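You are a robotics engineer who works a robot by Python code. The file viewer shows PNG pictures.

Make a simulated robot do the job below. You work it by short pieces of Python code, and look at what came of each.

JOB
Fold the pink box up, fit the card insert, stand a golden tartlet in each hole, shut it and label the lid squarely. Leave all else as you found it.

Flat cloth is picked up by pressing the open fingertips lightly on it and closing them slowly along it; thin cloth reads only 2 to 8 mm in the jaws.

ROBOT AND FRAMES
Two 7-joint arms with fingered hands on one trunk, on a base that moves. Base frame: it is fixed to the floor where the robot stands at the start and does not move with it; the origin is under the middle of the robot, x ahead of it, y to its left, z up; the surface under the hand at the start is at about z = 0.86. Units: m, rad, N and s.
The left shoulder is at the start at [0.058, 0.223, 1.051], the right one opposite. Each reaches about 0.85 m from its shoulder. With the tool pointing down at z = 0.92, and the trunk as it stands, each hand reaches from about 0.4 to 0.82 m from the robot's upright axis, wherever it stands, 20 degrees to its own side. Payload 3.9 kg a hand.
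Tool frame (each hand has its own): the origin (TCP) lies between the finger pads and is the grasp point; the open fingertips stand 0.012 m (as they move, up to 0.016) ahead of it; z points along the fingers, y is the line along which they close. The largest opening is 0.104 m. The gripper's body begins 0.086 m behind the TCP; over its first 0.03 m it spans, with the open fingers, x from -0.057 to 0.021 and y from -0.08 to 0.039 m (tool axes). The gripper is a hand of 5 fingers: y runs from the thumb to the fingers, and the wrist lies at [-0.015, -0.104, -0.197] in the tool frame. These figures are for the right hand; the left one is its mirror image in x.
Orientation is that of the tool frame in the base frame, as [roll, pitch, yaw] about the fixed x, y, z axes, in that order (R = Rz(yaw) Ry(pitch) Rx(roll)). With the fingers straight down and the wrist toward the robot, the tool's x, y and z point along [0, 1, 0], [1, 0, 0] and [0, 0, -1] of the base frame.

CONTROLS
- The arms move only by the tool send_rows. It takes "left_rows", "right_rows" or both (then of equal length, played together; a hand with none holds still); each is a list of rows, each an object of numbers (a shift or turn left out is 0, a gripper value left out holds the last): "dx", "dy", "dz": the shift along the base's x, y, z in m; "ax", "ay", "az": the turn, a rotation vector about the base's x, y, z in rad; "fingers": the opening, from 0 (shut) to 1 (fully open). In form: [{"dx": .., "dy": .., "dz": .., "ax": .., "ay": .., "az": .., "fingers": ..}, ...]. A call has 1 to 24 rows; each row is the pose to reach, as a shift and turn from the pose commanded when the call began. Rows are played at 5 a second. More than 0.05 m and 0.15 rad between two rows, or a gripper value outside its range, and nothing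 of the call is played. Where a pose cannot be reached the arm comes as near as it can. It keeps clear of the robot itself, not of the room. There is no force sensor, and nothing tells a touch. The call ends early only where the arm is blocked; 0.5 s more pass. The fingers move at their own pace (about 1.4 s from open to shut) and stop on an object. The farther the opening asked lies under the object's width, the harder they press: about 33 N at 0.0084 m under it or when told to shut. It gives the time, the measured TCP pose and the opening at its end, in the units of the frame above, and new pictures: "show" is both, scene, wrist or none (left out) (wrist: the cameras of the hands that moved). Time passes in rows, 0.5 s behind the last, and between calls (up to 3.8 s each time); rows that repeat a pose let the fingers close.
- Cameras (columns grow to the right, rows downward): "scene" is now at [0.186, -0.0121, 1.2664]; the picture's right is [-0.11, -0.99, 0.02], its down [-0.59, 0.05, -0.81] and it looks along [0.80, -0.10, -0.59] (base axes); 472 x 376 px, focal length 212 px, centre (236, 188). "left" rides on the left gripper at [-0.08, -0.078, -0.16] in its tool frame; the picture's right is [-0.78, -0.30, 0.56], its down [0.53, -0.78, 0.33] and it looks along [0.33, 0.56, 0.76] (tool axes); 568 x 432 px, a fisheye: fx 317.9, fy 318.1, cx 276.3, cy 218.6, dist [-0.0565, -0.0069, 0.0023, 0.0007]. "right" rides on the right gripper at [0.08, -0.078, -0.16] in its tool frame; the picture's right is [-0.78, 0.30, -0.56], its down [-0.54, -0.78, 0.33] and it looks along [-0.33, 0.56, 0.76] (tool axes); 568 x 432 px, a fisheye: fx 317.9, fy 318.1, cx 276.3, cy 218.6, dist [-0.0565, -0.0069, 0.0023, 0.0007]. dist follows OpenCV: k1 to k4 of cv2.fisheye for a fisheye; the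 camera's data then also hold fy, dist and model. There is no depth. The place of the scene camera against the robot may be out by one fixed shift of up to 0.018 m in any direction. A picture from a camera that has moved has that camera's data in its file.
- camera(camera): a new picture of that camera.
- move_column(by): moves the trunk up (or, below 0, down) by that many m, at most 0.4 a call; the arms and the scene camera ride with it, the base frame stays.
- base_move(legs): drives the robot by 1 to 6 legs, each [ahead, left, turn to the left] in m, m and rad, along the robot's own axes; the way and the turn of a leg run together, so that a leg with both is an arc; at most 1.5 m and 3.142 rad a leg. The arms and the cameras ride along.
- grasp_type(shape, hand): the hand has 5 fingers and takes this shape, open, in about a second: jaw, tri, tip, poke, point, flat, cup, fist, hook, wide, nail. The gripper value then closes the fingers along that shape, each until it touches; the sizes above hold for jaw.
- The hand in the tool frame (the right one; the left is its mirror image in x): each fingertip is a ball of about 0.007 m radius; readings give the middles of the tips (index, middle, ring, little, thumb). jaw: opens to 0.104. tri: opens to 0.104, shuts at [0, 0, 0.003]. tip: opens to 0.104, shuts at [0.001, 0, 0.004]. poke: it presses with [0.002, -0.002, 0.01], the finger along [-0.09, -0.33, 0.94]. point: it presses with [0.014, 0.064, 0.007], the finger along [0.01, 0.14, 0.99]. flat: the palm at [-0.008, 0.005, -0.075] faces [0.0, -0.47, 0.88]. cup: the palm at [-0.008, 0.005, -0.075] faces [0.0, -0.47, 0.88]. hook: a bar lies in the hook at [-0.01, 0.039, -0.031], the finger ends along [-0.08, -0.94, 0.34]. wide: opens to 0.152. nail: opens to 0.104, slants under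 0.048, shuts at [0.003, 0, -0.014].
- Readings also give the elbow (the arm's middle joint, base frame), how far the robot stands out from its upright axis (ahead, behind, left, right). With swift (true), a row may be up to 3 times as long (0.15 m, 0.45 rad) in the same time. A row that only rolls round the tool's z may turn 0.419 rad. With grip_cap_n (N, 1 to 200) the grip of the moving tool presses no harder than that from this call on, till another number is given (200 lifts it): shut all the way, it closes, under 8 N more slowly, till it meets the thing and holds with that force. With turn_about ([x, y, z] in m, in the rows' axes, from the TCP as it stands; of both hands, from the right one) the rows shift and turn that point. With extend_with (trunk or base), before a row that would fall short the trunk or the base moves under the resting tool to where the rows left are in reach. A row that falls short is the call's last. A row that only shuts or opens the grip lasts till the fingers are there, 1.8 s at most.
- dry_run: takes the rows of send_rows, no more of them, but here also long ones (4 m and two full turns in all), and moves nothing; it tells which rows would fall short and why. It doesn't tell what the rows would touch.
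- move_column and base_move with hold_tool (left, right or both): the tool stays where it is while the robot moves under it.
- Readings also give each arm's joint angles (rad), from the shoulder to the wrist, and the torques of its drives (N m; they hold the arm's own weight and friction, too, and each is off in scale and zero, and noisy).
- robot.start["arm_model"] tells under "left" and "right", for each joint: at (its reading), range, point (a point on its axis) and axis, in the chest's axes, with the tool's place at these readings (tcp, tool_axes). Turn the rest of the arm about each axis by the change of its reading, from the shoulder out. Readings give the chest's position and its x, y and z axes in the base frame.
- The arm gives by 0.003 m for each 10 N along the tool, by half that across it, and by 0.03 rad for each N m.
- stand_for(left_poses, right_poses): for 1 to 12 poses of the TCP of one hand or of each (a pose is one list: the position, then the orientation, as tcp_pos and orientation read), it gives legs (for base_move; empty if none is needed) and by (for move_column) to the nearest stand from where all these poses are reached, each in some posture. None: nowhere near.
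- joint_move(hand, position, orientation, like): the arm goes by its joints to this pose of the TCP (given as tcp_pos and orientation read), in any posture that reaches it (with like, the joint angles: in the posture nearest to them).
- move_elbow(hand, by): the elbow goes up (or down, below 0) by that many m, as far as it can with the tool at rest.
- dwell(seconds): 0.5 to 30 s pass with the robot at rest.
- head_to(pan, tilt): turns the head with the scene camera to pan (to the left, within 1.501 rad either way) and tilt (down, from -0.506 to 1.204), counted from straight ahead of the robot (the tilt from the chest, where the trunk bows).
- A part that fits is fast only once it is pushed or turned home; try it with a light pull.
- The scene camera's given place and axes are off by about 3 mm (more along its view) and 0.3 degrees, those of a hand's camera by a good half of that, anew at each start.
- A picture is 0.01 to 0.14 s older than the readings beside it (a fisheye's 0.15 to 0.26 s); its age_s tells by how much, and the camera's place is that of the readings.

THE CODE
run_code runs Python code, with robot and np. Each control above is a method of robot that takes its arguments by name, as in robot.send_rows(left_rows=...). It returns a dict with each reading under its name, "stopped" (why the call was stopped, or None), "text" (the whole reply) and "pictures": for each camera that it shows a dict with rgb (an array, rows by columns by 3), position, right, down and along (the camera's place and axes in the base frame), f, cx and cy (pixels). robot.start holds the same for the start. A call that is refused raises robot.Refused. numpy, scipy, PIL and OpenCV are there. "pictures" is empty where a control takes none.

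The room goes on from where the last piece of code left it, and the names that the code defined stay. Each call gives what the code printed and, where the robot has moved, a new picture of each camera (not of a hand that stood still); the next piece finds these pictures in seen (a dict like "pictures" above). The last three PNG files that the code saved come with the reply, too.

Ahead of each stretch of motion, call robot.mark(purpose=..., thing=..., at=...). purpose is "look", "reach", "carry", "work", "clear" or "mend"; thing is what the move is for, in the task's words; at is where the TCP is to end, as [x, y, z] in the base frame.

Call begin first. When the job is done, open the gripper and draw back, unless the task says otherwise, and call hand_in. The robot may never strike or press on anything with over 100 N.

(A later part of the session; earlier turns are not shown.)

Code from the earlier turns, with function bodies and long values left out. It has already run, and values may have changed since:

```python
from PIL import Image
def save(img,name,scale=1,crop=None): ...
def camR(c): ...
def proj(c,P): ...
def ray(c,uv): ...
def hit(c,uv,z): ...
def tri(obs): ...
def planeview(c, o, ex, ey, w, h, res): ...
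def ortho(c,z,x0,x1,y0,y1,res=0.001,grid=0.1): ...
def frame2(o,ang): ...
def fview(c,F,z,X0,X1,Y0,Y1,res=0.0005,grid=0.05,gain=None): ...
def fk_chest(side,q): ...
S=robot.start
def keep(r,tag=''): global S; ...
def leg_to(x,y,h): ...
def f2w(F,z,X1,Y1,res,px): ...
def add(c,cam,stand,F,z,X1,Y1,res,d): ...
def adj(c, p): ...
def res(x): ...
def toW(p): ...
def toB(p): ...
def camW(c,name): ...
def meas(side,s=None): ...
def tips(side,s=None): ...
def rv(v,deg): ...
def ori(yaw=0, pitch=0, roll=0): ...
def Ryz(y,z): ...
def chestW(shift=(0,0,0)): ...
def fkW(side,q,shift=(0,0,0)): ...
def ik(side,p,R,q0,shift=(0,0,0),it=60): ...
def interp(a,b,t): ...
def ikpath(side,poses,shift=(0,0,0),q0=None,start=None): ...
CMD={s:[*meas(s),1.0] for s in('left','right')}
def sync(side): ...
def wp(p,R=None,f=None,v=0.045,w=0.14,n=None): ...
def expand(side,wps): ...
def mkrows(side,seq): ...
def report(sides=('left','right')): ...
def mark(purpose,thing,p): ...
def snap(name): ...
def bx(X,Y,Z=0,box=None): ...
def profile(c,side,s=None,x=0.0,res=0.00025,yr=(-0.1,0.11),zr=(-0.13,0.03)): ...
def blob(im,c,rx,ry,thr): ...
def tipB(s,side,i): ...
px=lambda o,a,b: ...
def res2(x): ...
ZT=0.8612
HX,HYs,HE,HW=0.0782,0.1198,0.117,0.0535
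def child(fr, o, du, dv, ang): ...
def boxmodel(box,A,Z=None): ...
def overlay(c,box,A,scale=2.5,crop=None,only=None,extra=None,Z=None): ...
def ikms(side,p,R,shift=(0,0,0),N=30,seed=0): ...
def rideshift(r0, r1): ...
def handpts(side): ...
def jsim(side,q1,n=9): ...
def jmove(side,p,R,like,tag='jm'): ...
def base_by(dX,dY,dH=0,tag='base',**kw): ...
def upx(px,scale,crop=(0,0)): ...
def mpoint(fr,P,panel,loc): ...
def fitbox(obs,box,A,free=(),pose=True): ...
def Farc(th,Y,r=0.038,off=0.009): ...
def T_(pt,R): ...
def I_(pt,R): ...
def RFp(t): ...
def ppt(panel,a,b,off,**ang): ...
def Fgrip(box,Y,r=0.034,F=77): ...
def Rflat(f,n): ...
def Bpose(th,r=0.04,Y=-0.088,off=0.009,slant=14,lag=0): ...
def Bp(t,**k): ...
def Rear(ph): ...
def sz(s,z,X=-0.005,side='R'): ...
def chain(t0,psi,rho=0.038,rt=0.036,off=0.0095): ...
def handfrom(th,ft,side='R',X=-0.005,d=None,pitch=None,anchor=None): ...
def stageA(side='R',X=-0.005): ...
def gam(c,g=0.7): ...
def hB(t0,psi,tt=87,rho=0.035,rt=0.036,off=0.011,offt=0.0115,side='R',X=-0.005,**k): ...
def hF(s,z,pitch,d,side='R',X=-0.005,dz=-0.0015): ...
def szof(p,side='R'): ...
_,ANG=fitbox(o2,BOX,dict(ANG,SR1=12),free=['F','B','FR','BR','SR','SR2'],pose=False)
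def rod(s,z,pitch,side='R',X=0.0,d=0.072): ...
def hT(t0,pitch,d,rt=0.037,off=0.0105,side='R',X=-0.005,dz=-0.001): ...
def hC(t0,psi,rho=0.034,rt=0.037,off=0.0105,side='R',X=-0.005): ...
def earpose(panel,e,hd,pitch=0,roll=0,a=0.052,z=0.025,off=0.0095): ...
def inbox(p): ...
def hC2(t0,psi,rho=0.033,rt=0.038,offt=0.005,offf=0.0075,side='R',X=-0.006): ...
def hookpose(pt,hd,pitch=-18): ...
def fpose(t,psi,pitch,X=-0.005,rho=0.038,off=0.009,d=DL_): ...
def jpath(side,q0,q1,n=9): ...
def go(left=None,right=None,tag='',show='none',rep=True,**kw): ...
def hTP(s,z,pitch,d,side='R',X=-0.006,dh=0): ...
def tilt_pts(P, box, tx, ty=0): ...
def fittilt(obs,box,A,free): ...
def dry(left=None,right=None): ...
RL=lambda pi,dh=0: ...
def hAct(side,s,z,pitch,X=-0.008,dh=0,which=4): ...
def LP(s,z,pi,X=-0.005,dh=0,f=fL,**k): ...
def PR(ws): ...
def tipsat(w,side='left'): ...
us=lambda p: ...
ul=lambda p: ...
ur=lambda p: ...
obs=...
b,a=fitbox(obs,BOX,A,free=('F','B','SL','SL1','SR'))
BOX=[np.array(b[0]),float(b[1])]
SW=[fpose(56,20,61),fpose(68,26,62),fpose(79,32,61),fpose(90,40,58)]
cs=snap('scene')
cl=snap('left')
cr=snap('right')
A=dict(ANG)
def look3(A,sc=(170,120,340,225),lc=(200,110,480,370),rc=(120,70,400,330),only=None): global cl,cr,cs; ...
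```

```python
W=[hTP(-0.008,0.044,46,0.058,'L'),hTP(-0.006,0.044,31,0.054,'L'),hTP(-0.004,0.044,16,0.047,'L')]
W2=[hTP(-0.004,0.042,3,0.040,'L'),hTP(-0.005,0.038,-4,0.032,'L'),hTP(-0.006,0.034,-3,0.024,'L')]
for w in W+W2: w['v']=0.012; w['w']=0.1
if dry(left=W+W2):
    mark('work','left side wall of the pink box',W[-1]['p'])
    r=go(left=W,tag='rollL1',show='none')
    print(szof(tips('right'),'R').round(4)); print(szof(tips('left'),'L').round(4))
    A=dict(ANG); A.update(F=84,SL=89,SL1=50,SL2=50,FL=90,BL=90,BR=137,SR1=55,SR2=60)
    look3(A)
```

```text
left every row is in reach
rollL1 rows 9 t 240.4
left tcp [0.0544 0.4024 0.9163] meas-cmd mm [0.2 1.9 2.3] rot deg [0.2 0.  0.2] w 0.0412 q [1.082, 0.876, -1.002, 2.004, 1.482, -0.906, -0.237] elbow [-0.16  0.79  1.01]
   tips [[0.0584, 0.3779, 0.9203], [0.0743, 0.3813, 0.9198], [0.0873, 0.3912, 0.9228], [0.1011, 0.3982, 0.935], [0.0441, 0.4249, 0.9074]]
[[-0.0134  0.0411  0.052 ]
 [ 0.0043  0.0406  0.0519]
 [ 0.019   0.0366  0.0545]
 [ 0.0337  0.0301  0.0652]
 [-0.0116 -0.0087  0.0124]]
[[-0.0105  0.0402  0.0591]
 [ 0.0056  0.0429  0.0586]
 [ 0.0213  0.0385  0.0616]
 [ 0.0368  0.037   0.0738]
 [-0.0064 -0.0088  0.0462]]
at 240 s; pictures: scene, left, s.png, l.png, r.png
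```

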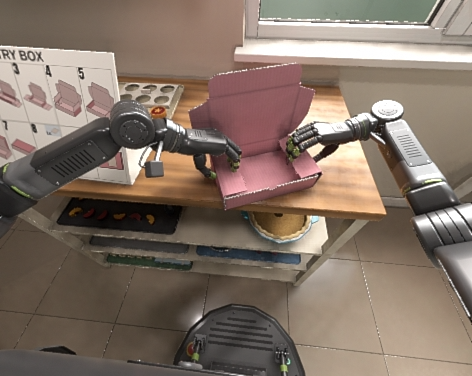

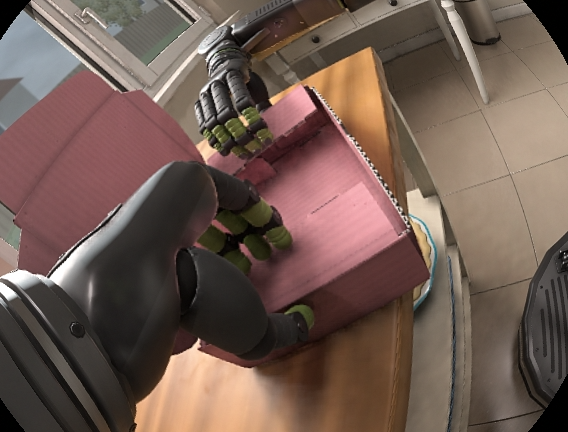

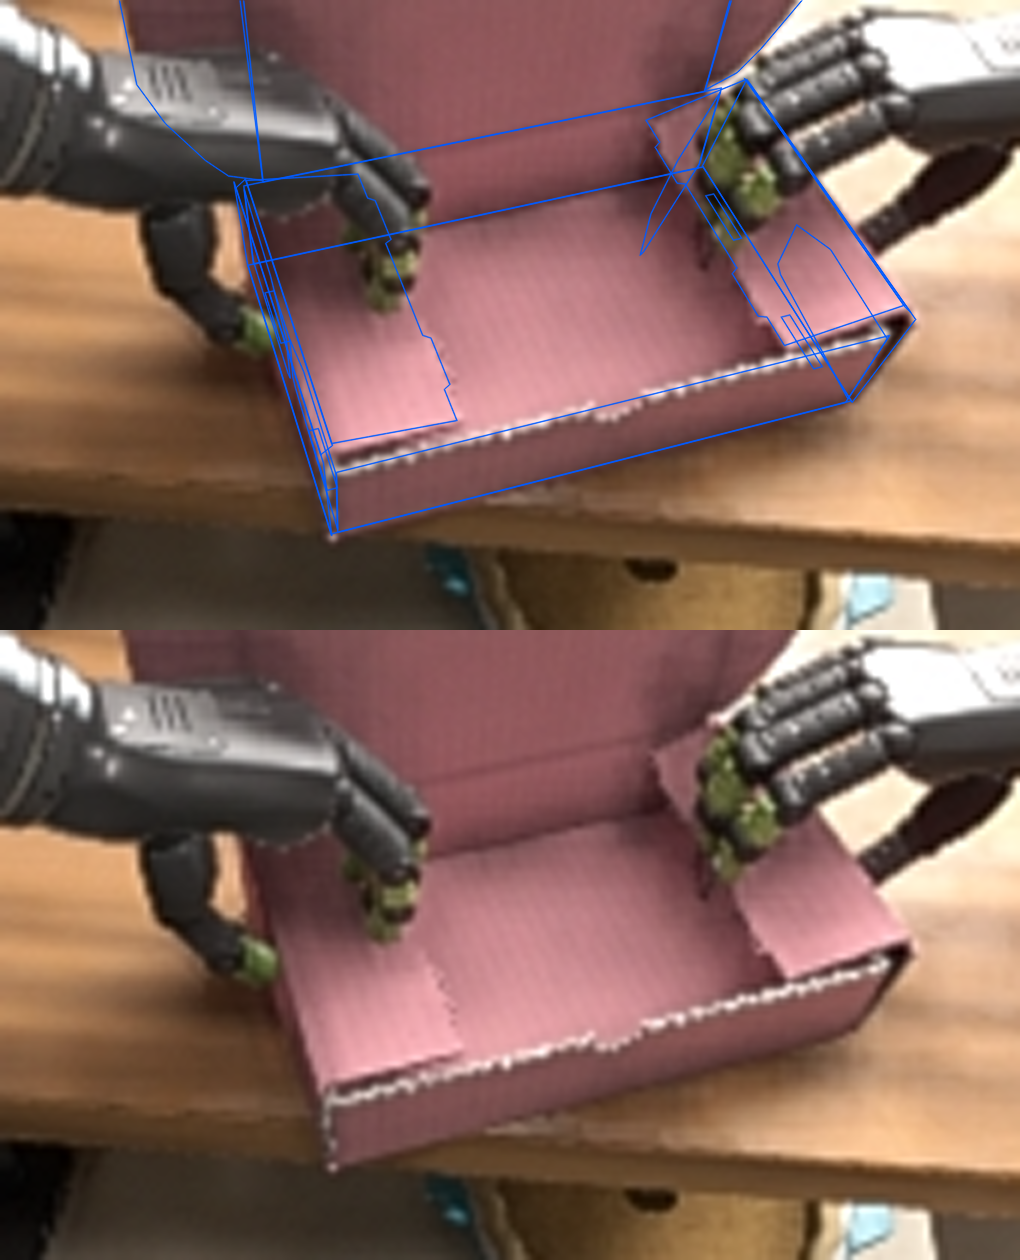

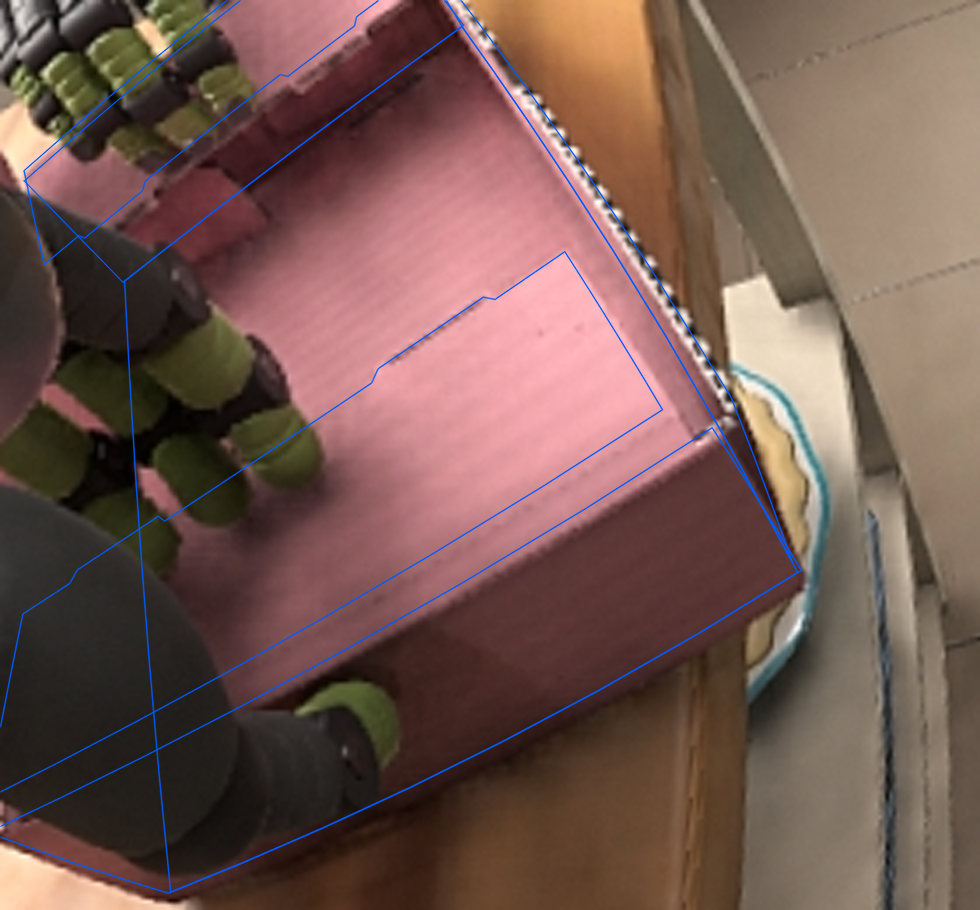

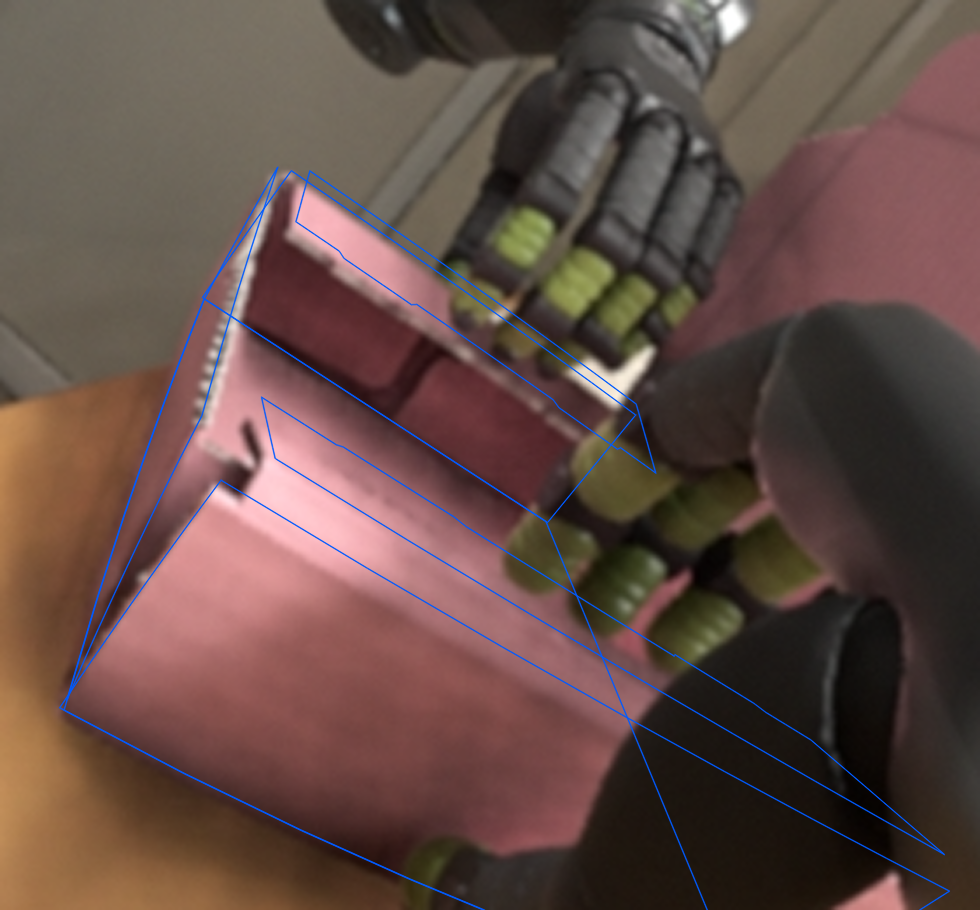

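```python
mark('work','left side wall of the pink box',W2[-1]['p'])
r=go(left=W2,tag='rollL2',show='none')
print(szof(tips('right'),'R').round(4)); print(szof(tips('left'),'L').round(4))
A=dict(ANG); A.update(F=88,B=90,SL=89,SL1=85,SL2=80,FL=90,BL=90,BR=137,SR1=55,SR2=60)
look3(A,only=['base','F','SL','SL2','SR','SR2','slot0','slot2'])
```

```text
rollL2 rows 6 t 242.2
left tcp [0.0498 0.4124 0.9004] meas-cmd mm [-0.2  1.2  3.3] rot deg [ 0.2 -0.4  0.2] w 0.0248 q [1.248, 0.752, -1.121, 1.937, 1.398, -1.232, -0.096] elbow [-0.12  0.76  1.03]
   tips [[0.0501, 0.3966, 0.8976], [0.0665, 0.4006, 0.8974], [0.0813, 0.4073, 0.8999], [0.0967, 0.4116, 0.9121], [0.045, 0.4247, 0.9005]]
[[-0.0148  0.0413  0.0515]
 [ 0.0042  0.0401  0.0517]
 [ 0.0189  0.0362  0.0543]
 [ 0.0337  0.0296  0.065 ]
 [-0.0116 -0.0092  0.0122]]
[[-0.0112  0.0198  0.0364]
 [ 0.0055  0.0221  0.0362]
 [ 0.0217  0.0213  0.0387]
 [ 0.0376  0.0229  0.0509]
 [-0.0057 -0.0082  0.0393]]
at 242 s; pictures: scene, left, s.png, l.png, r.png
```

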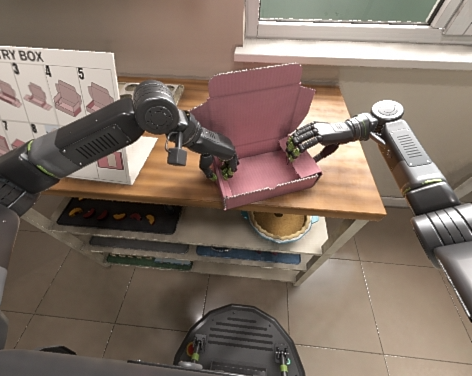

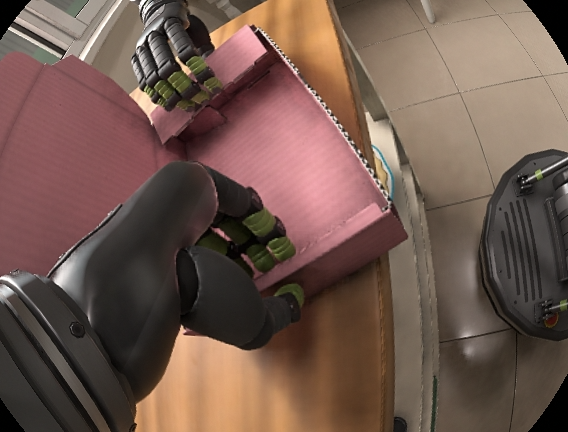

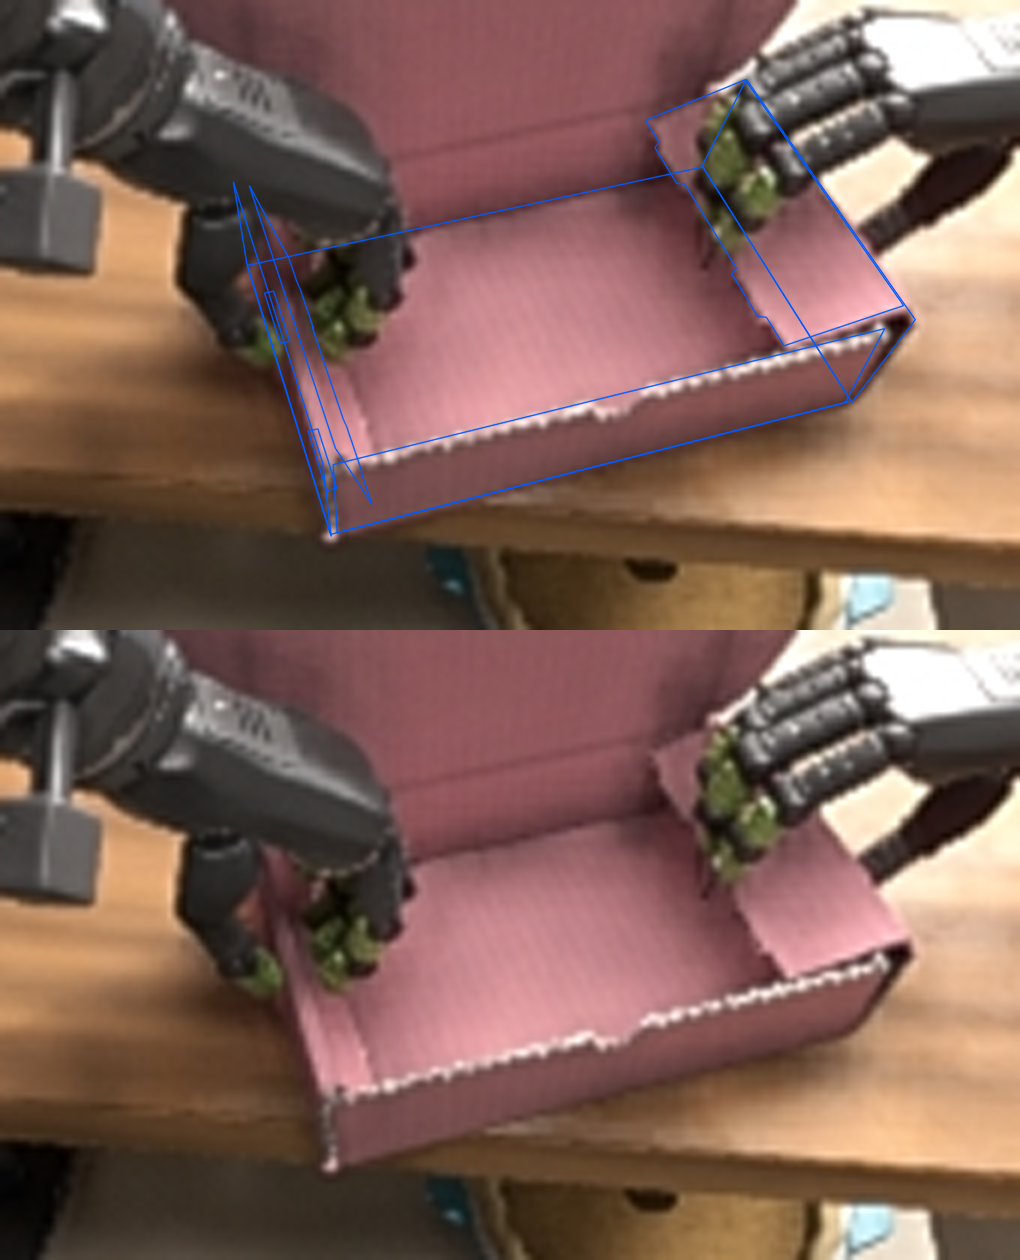

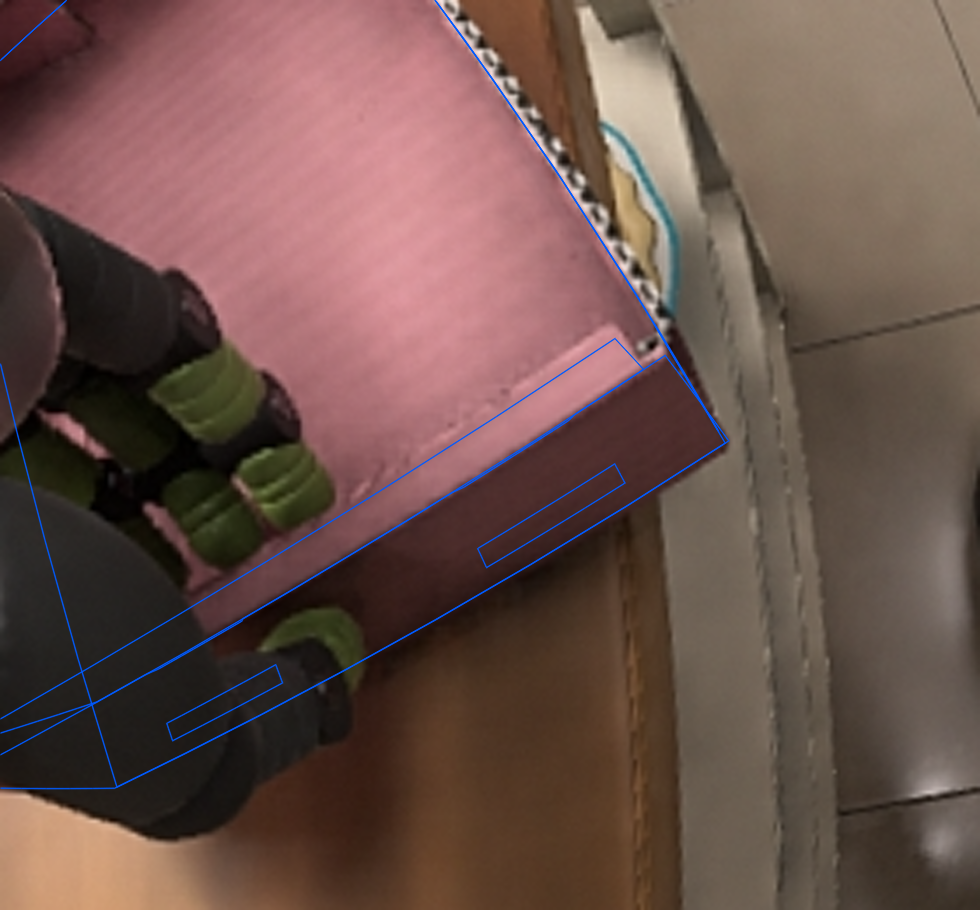

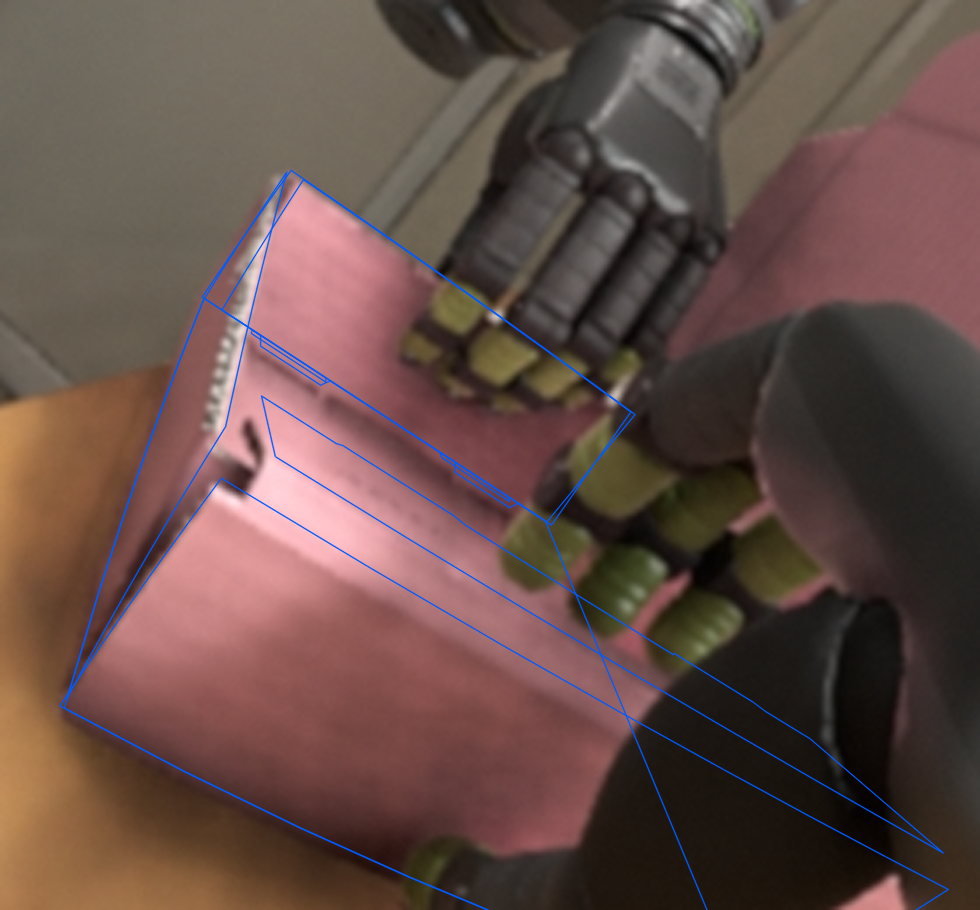

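```python
dd=0.022
L1=wp(sz(0.0035,0.024,-0.006,'L'),RL(8),(dd-0.0135)/0.105,v=0.006)
Rw=[hTP(-0.02,0.016,41,0.074,'R',X=-0.012,dh=-7),hTP(-0.05,0.028,44,0.095,'R',X=-0.014,dh=-10),hTP(-0.075,0.07,36,0.105,'R',X=-0.02,dh=-16),hTP(-0.07,0.125,20,0.11,'R',X=-0.04,dh=-24)]
for w in Rw: w['v']=0.025
ok=dry(left=[L1],right=Rw)
if ok:
    mark('work','left side wall of the pink box',L1['p'])
    nL=len(expand('left',[L1])); nR=len(expand('right',Rw)); print(nL,nR)
    r=go(left=[L1,wp(L1['p'],None,0.0,n=max(2,nR-nL))],right=Rw,tag='pinchL',grip_cap_n=32)
    print(szof(tips('left'),'L').round(4))
    A=dict(ANG); A.update(F=89,B=90,SL=90,SL1=90,SL2=88,FL=90,BL=90,BR=94,SR=48,SR1=45,SR2=55)
    look3(A,sc=(170,110,350,225),rc=(130,100,410,360),only=['base','F','SL','SL2','SR','SR2','slot0','slot2'])
```

```text
left every row is in reach
right every row is in reach
3 8
pinchL rows 8 t 245.0
left tcp [0.0484 0.4106 0.8971] meas-cmd mm [-0.6 -3.  11.9] rot deg [-0.7 -1.  -0.1] w 0.0194 q [1.11, 0.859, -1.047, 1.995, 1.429, -1.002, -0.206] elbow [-0.16  0.78  1.02]
   tips [[0.0504, 0.3931, 0.897], [0.0651, 0.3985, 0.8978], [0.0806, 0.4072, 0.8994], [0.0929, 0.415, 0.912], [0.0457, 0.4178, 0.8969]]
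right tcp [0.1307 0.1654 1.0073] meas-cmd mm [-1.5 -1.6 -0. ] rot deg [-0.1 -0.2 -0.3] w 0.0966 q [1.201, 0.653, -0.648, 1.368, 1.89, -1.513, -0.92] elbow [-0.11 -0.09  1.02]
   tips [[0.1267, 0.2194, 1.0221], [0.1448, 0.217, 1.022], [0.1613, 0.2166, 1.0247], [0.1754, 0.2076, 1.0411], [0.1288, 0.1149, 0.9862]]
[[-0.0123  0.0231  0.0358]
 [ 0.0034  0.0235  0.0366]
 [ 0.021   0.0211  0.0382]
 [ 0.0353  0.0184  0.0508]
 [-0.0075 -0.0016  0.0357]]
at 245 s; pictures: scene, right, left, s.png, l.png, r.png
```

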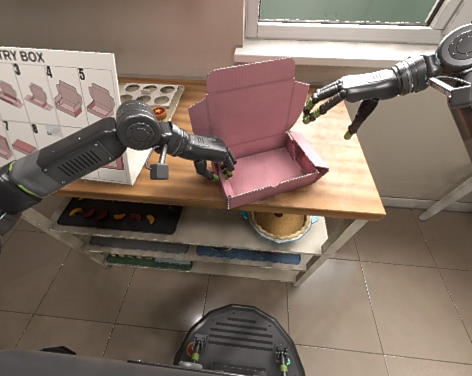

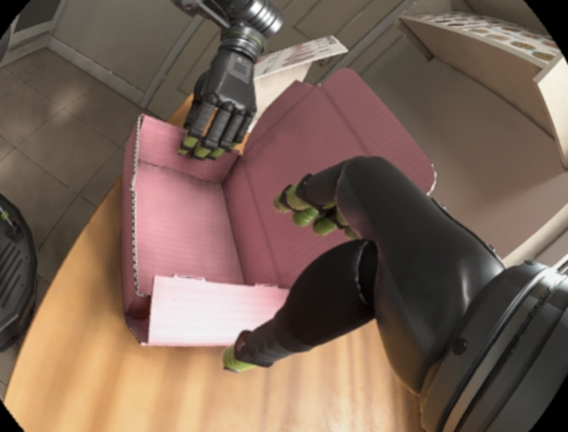

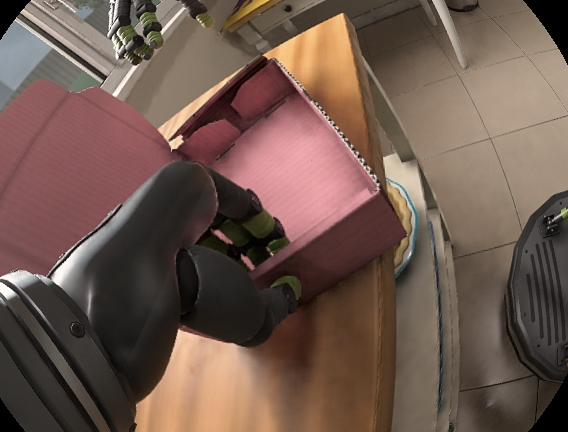

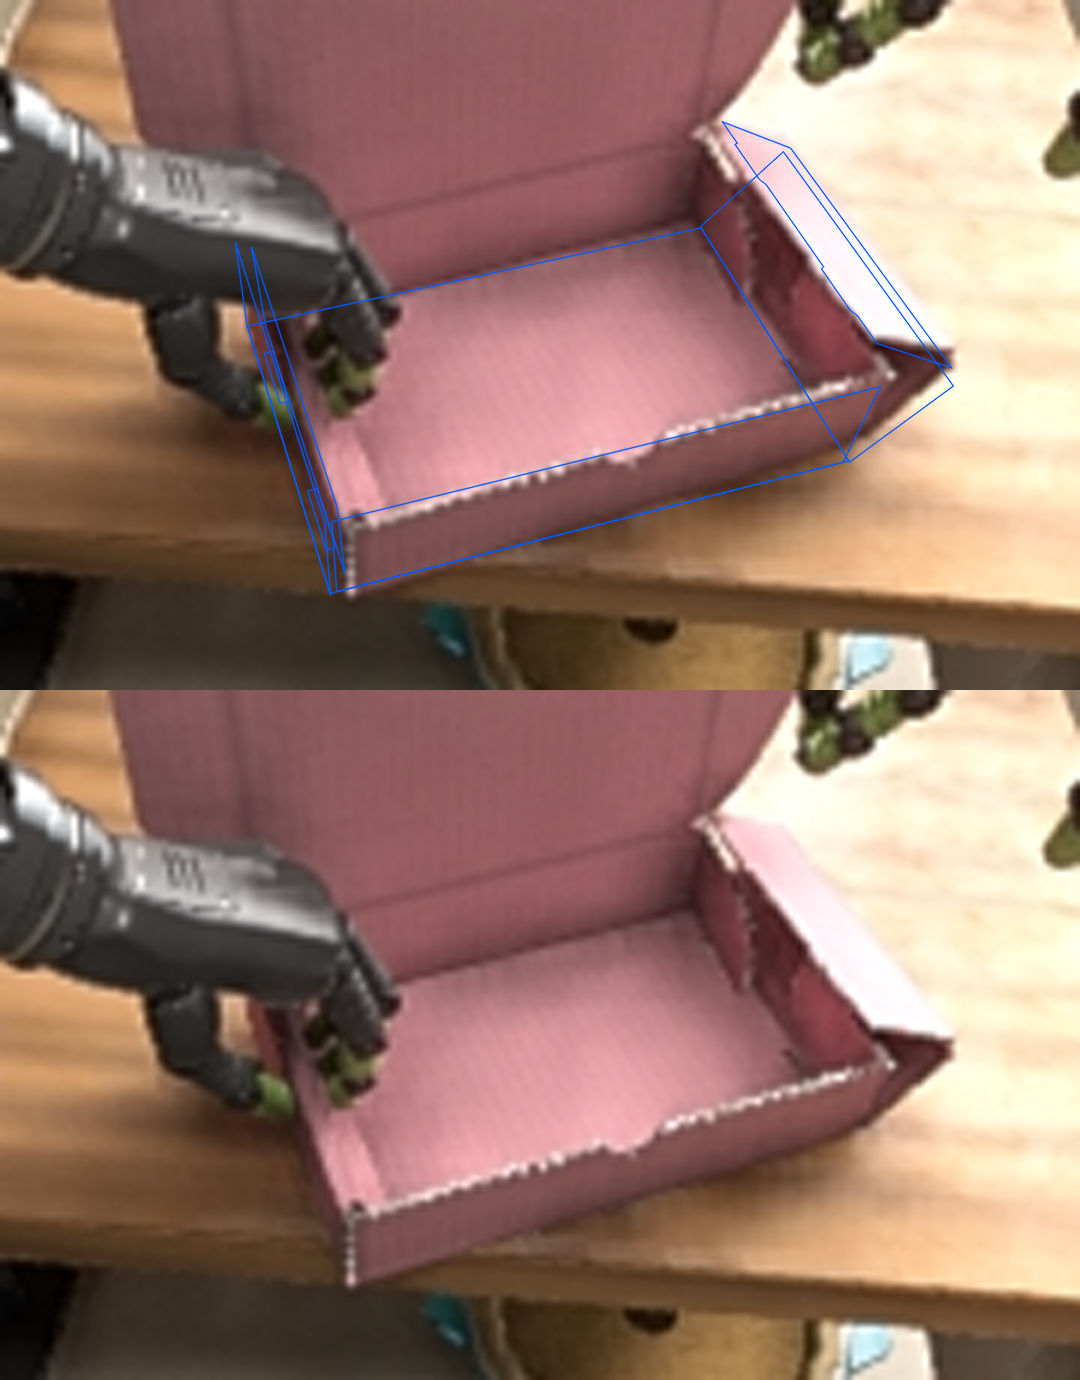

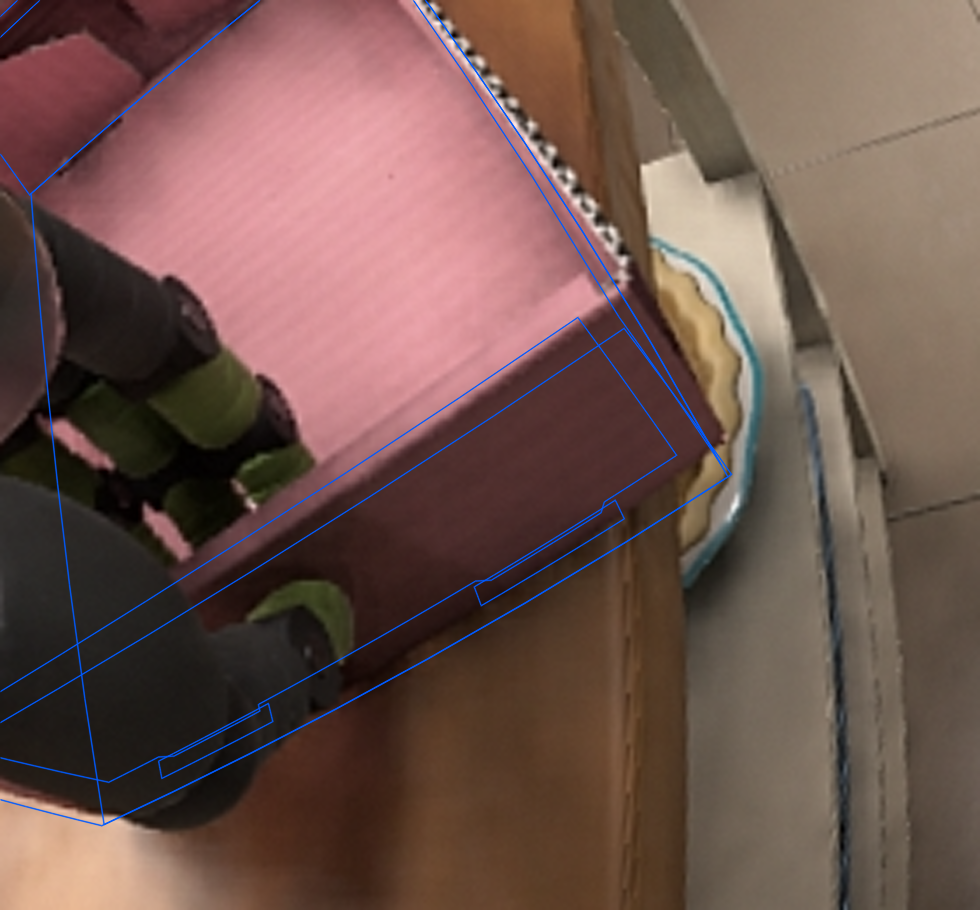

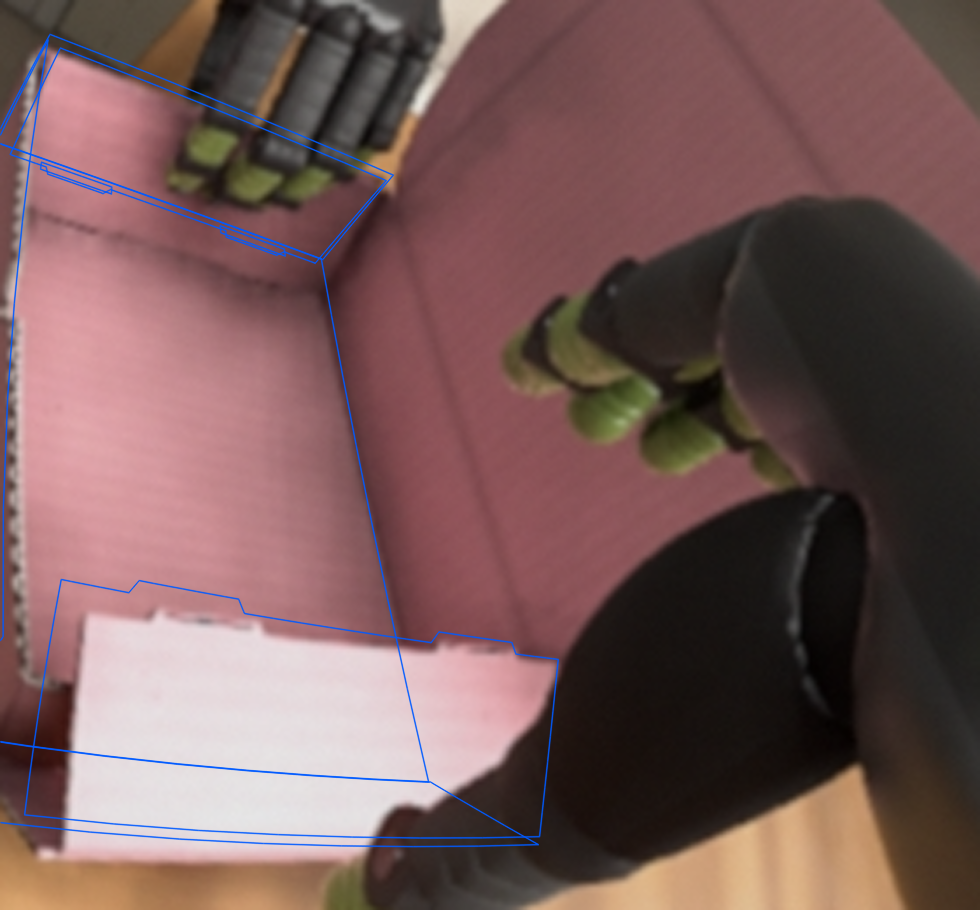

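```python
us=lambda p:upx(p,6,(170,110)); ul=lambda p:upx(p,3.5,(200,110)); ur=lambda p:upx(p,3.5,(130,100))
obs=[(cs,'F',(0,HE),us((355,593))),(cs,'F',(HW,HE),us((360,525))),(cs,'F',(HW,-HE),us((890,375))),(cs,'F',(0,-HE),us((858,442))),(cs,'B',(0,-HE),us((695,222))),
(cl,'SL',(0,-0.079),ul((722,438))),(cl,'F',(HW,HE),ul((628,276))),
(cr,'F',(HW,HE),ur((43,50))),(cr,'F',(HW,-HE),ur((28,683))),(cr,'SR',(0.0543,-0.079),ur((42,855)))]
b,a=fitbox(obs,BOX,A,free=('F','SR'))
try: print(fittilt(obs,b,a))
except Exception as e: print(e)
```

```text
fit [array([0.1019, 0.3052]), np.float64(24.040720153354528)] {'F': 86.5, 'SR': 48.6} res [0.5 1.1 0.6 1.7 1.1 0.2 3.7 2.1 3.6 0.4]
fittilt() missing 1 required positional argument: 'free'
at 245 s; pictures: none, as the robot has not moved
```

```python
BOX=[np.array(b[0]),float(b[1])]; ANG.update(a)
print(szof(tips('left'),'L').round(4))
W=[hTP(-0.007,0.024,12,0.036,'L',X=-0.006,dh=-2.5),hTP(-0.007,0.019,16,0.043,'L',X=-0.006,dh=-2.5)]
W[0]['n']=2; W[1]['n']=3
mark('work','left side wall of the pink box',W[-1]['p'])
r=go(left=W,tag='easeL')
print(szof(tips('left'),'L').round(4))
A=dict(ANG); A.update(F=88,B=90,SL=88,SL1=70,SL2=72,FL=90,BL=90,BR=100,SR=48,SR1=45,SR2=55)
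look3(A,sc=(170,110,350,225),rc=(110,100,290,220),only=['base','F','SL','SL2'])
```

```text
[[-0.0113  0.0185  0.0358]
 [ 0.0044  0.0196  0.0366]
 [ 0.0221  0.0179  0.0382]
 [ 0.0364  0.0159  0.0508]
 [-0.0055 -0.0059  0.0357]]
easeL rows 5 t 246.5
left tcp [0.0526 0.3987 0.8894] meas-cmd mm [ 0.6 -1.5  0.9] rot deg [0.1 0.  0.3] w 0.0305 q [1.023, 0.871, -1.019, 1.993, 1.442, -0.86, -0.265] elbow [-0.17  0.79  1.  ]
   tips [[0.0554, 0.374, 0.8914], [0.072, 0.3814, 0.8913], [0.0861, 0.3904, 0.8942], [0.0979, 0.399, 0.9063], [0.0461, 0.4142, 0.8823]]
[[-0.0144  0.038   0.0302]
 [ 0.0037  0.038   0.0301]
 [ 0.0203  0.0355  0.033 ]
 [ 0.0345  0.0325  0.0451]
 [-0.0066 -0.0025  0.0211]]
at 247 s; pictures: scene, left, s.png, l.png, r.png
```

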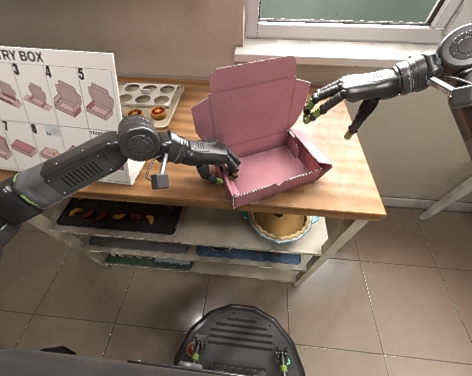

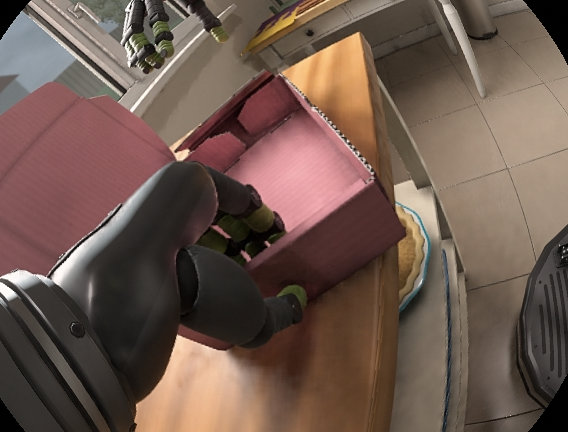

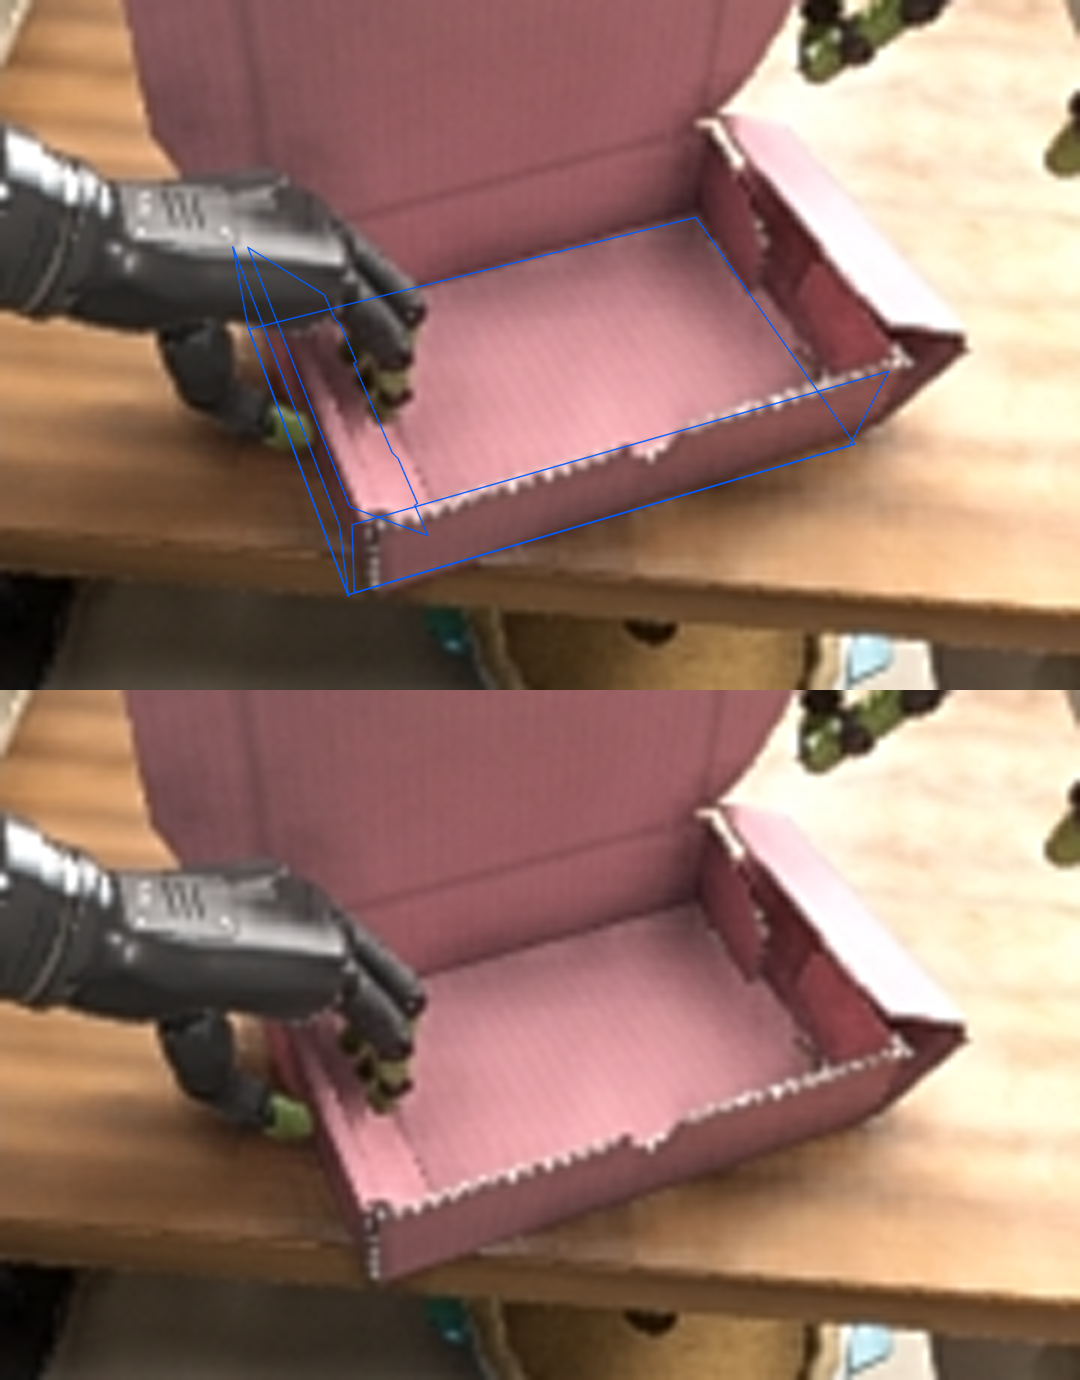

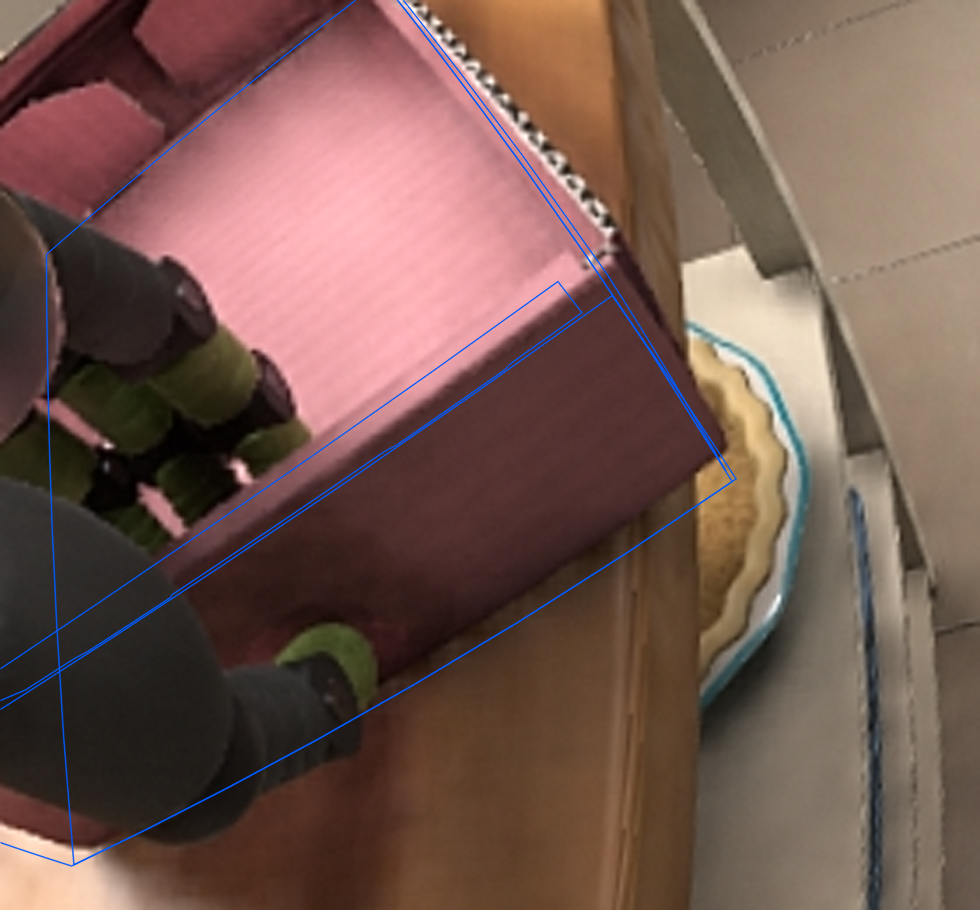

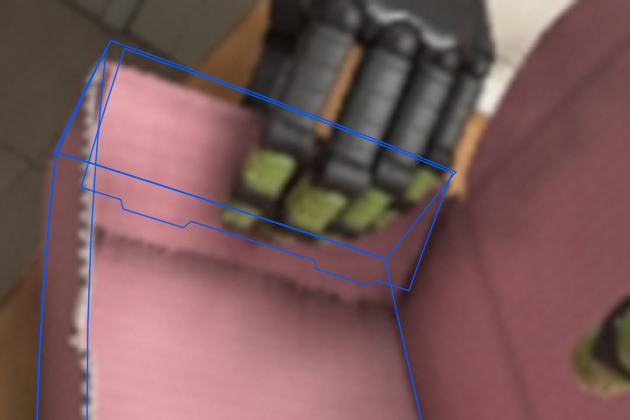

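```python
def cardpts():
    out=[]
    for y in np.arange(0.64,1.08,0.02):
        for t in np.linspace(0,1,14):
            out.append([0.033+t*0.097,y,0.861+t*0.255]); out.append([0.221-t*0.091,y,0.861+t*0.255])
    return np.array(out)
CARD=cardpts()
def segd(a,b,P):
    t=np.clip((P-a)@(b-a)/((b-a)@(b-a)),0,1); return np.linalg.norm(a+t[:,None]*(b-a)-P,axis=1).min()
def clear(side,ws,q0=None,shift=(0,0,0),P=None):
    q=np.array(q0 if q0 is not None else S[side+'_joint angles']); cur=fkW(side,q,shift)[:2]; P=CARD if P is None else P
    for w in ws:
        m=9; worst=0; mm=9
        for t in np.linspace(0,1,7)[1:]:
            p,R=interp(cur,(w['p'],w['R']),t); q,e,mg,pts=ik(side,p,R,q,shift); worst=max(worst,e); mm=min(mm,mg)
            m=min(m,segd(pts[3],pts[5],P),segd(pts[1],pts[3],P),segd(pts[5],p,P))
        cur=(w['p'],w['R']); print(side,'err %.3f margin %.2f card %.3f'%(worst,mm,m),q.round(2),'elbow',pts[3].round(2),'wrist',pts[5].round(2))
    return q
pc=wp(sz(0.0135,0.0235,-0.007,'L'),RL(7,-2.5),0.0,n=4)
for hd,p in((-84,[0.109,0.403]),(-84,[0.10,0.385])):
    clear('left',[pc,wp([*p,ZT+0.0245],ori(hd,7),0.0)])
clear('left',[wp(*CMD['left'])])
def hookR(pt,hd,pitch=-18):
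    R=ori(hd,pitch); return wp(np.array(pt)-R@np.array([-0.0094,0.047,-0.010])+[0,0,0.008],R,1.0)
nb=[np.array([0.128,0.275]),11.0]
ct=bx(-0.064,0.116,0.057,nb); print(ct)
clear('right',[wp([0.06,0.2,1.02],ori(70,5)),hookR(ct+[0,0,0.05],33),hookR(ct-[0,0,0.015],33)])
```

```text
left err 0.000 margin 0.53 card 0.128 [ 1.12  0.8  -1.08  1.95  1.39 -1.03 -0.18] elbow [-0.15  0.77  1.01] wrist [0.02 0.52 1.07]
left err 0.000 margin 0.62 card 0.076 [ 1.19  0.64 -1.06  1.56  1.69 -1.18 -0.72] elbow [-0.11  0.73  1.01] wrist [0.11 0.53 1.07]
left err 0.000 margin 0.53 card 0.128 [ 1.12  0.8  -1.08  1.95  1.39 -1.03 -0.18] elbow [-0.15  0.77  1.01] wrist [0.02 0.52 1.07]
left err 0.000 margin 0.61 card 0.089 [ 1.19  0.62 -1.07  1.6   1.66 -1.16 -0.67] elbow [-0.11  0.72  1.01] wrist [0.1  0.51 1.07]
left err 0.000 margin 0.52 card 0.124 [ 1.02  0.87 -1.02  1.98  1.45 -0.86 -0.29] elbow [-0.17  0.79  1.  ] wrist [0.01 0.55 1.05]
[0.043  0.3767 0.9182]
right err 0.000 margin 0.53 card 0.441 [ 1.27  0.76 -0.77  1.87  1.61 -1.43 -0.23] elbow [-0.13 -0.12  1.05] wrist [0.03 0.08 1.21]
right err 0.000 margin 0.32 card 0.292 [ 1.59  0.25 -1.25  1.84  1.31 -1.69  0.94] elbow [-0.04  0.04  1.11] wrist [-0.03  0.32  1.2 ]
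right err 0.000 margin 0.34 card 0.286 [ 1.48  0.28 -1.35  1.87  1.19 -1.59  0.95] elbow [-0.05  0.03  1.07] wrist [-0.03  0.32  1.14]
at 247 s; pictures: none, as the robot has not moved
```

```python
hov=hookR(ct+[-0.012,-0.035,0.06],38); hov['f']=1.0
mark('reach','top of the left side wall',hov['p'])
r=keep(robot.grasp_type(shape='hook',hand='right'),'hookR'); CMD['right'][2]=1.0
dr=wp([0.10,0.385,ZT+0.0245],ori(-84,7),0.0,n=6)
Rw=[wp([0.085,0.20,1.01],ori(68,6),1.0,n=4),dict(hov,n=6)]
if dry(left=[pc,dr]):
    mark('carry','pink box',dr['p'])
    r=go(left=[pc,dr],right=Rw,tag='dragL',grip_cap_n=40)
    cs=snap('scene'); cl=snap('left'); cr=snap('right')
    BOX=nb
    A=dict(ANG); A.update(F=88,B=90,SL=90,SL1=90,SL2=88,FL=90,BL=90,BR=100,SR=48,SR1=45,SR2=55)
    look3(A,sc=(170,100,350,215),rc=(200,130,480,400),only=['base','F','SL','SL2'])
```

```text
left every row is in reach
dragL rows 10 t 251.7
left tcp [0.0989 0.3846 0.8882] meas-cmd mm [-1.1 -0.4  2.5] rot deg [-0.4  0.   0.1] w 0.0182 q [1.187, 0.628, -1.054, 1.62, 1.649, -1.164, -0.651] elbow [-0.11  0.73  1.01]
   tips [[0.0948, 0.3659, 0.8872], [0.1107, 0.3694, 0.8875], [0.128, 0.3743, 0.8904], [0.142, 0.3758, 0.9014], [0.0959, 0.3955, 0.886]]
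right tcp [-0.0134  0.318   0.9926] meas-cmd mm [-1.  -1.6  1.4] rot deg [-0.2 -0.1  0.1] w 0.0397 q [1.541, 0.358, -1.154, 1.96, 1.347, -1.749, 0.841] elbow [-0.05  0.    1.09]
   tips [[0.0107, 0.3467, 0.9977], [0.0232, 0.334, 0.9909], [0.0312, 0.3172, 0.9983], [0.04, 0.2997, 1.0155], [0.0031, 0.3934, 1.0167]]
at 252 s; pictures: scene, right, left, s.png, l.png, r.png
```

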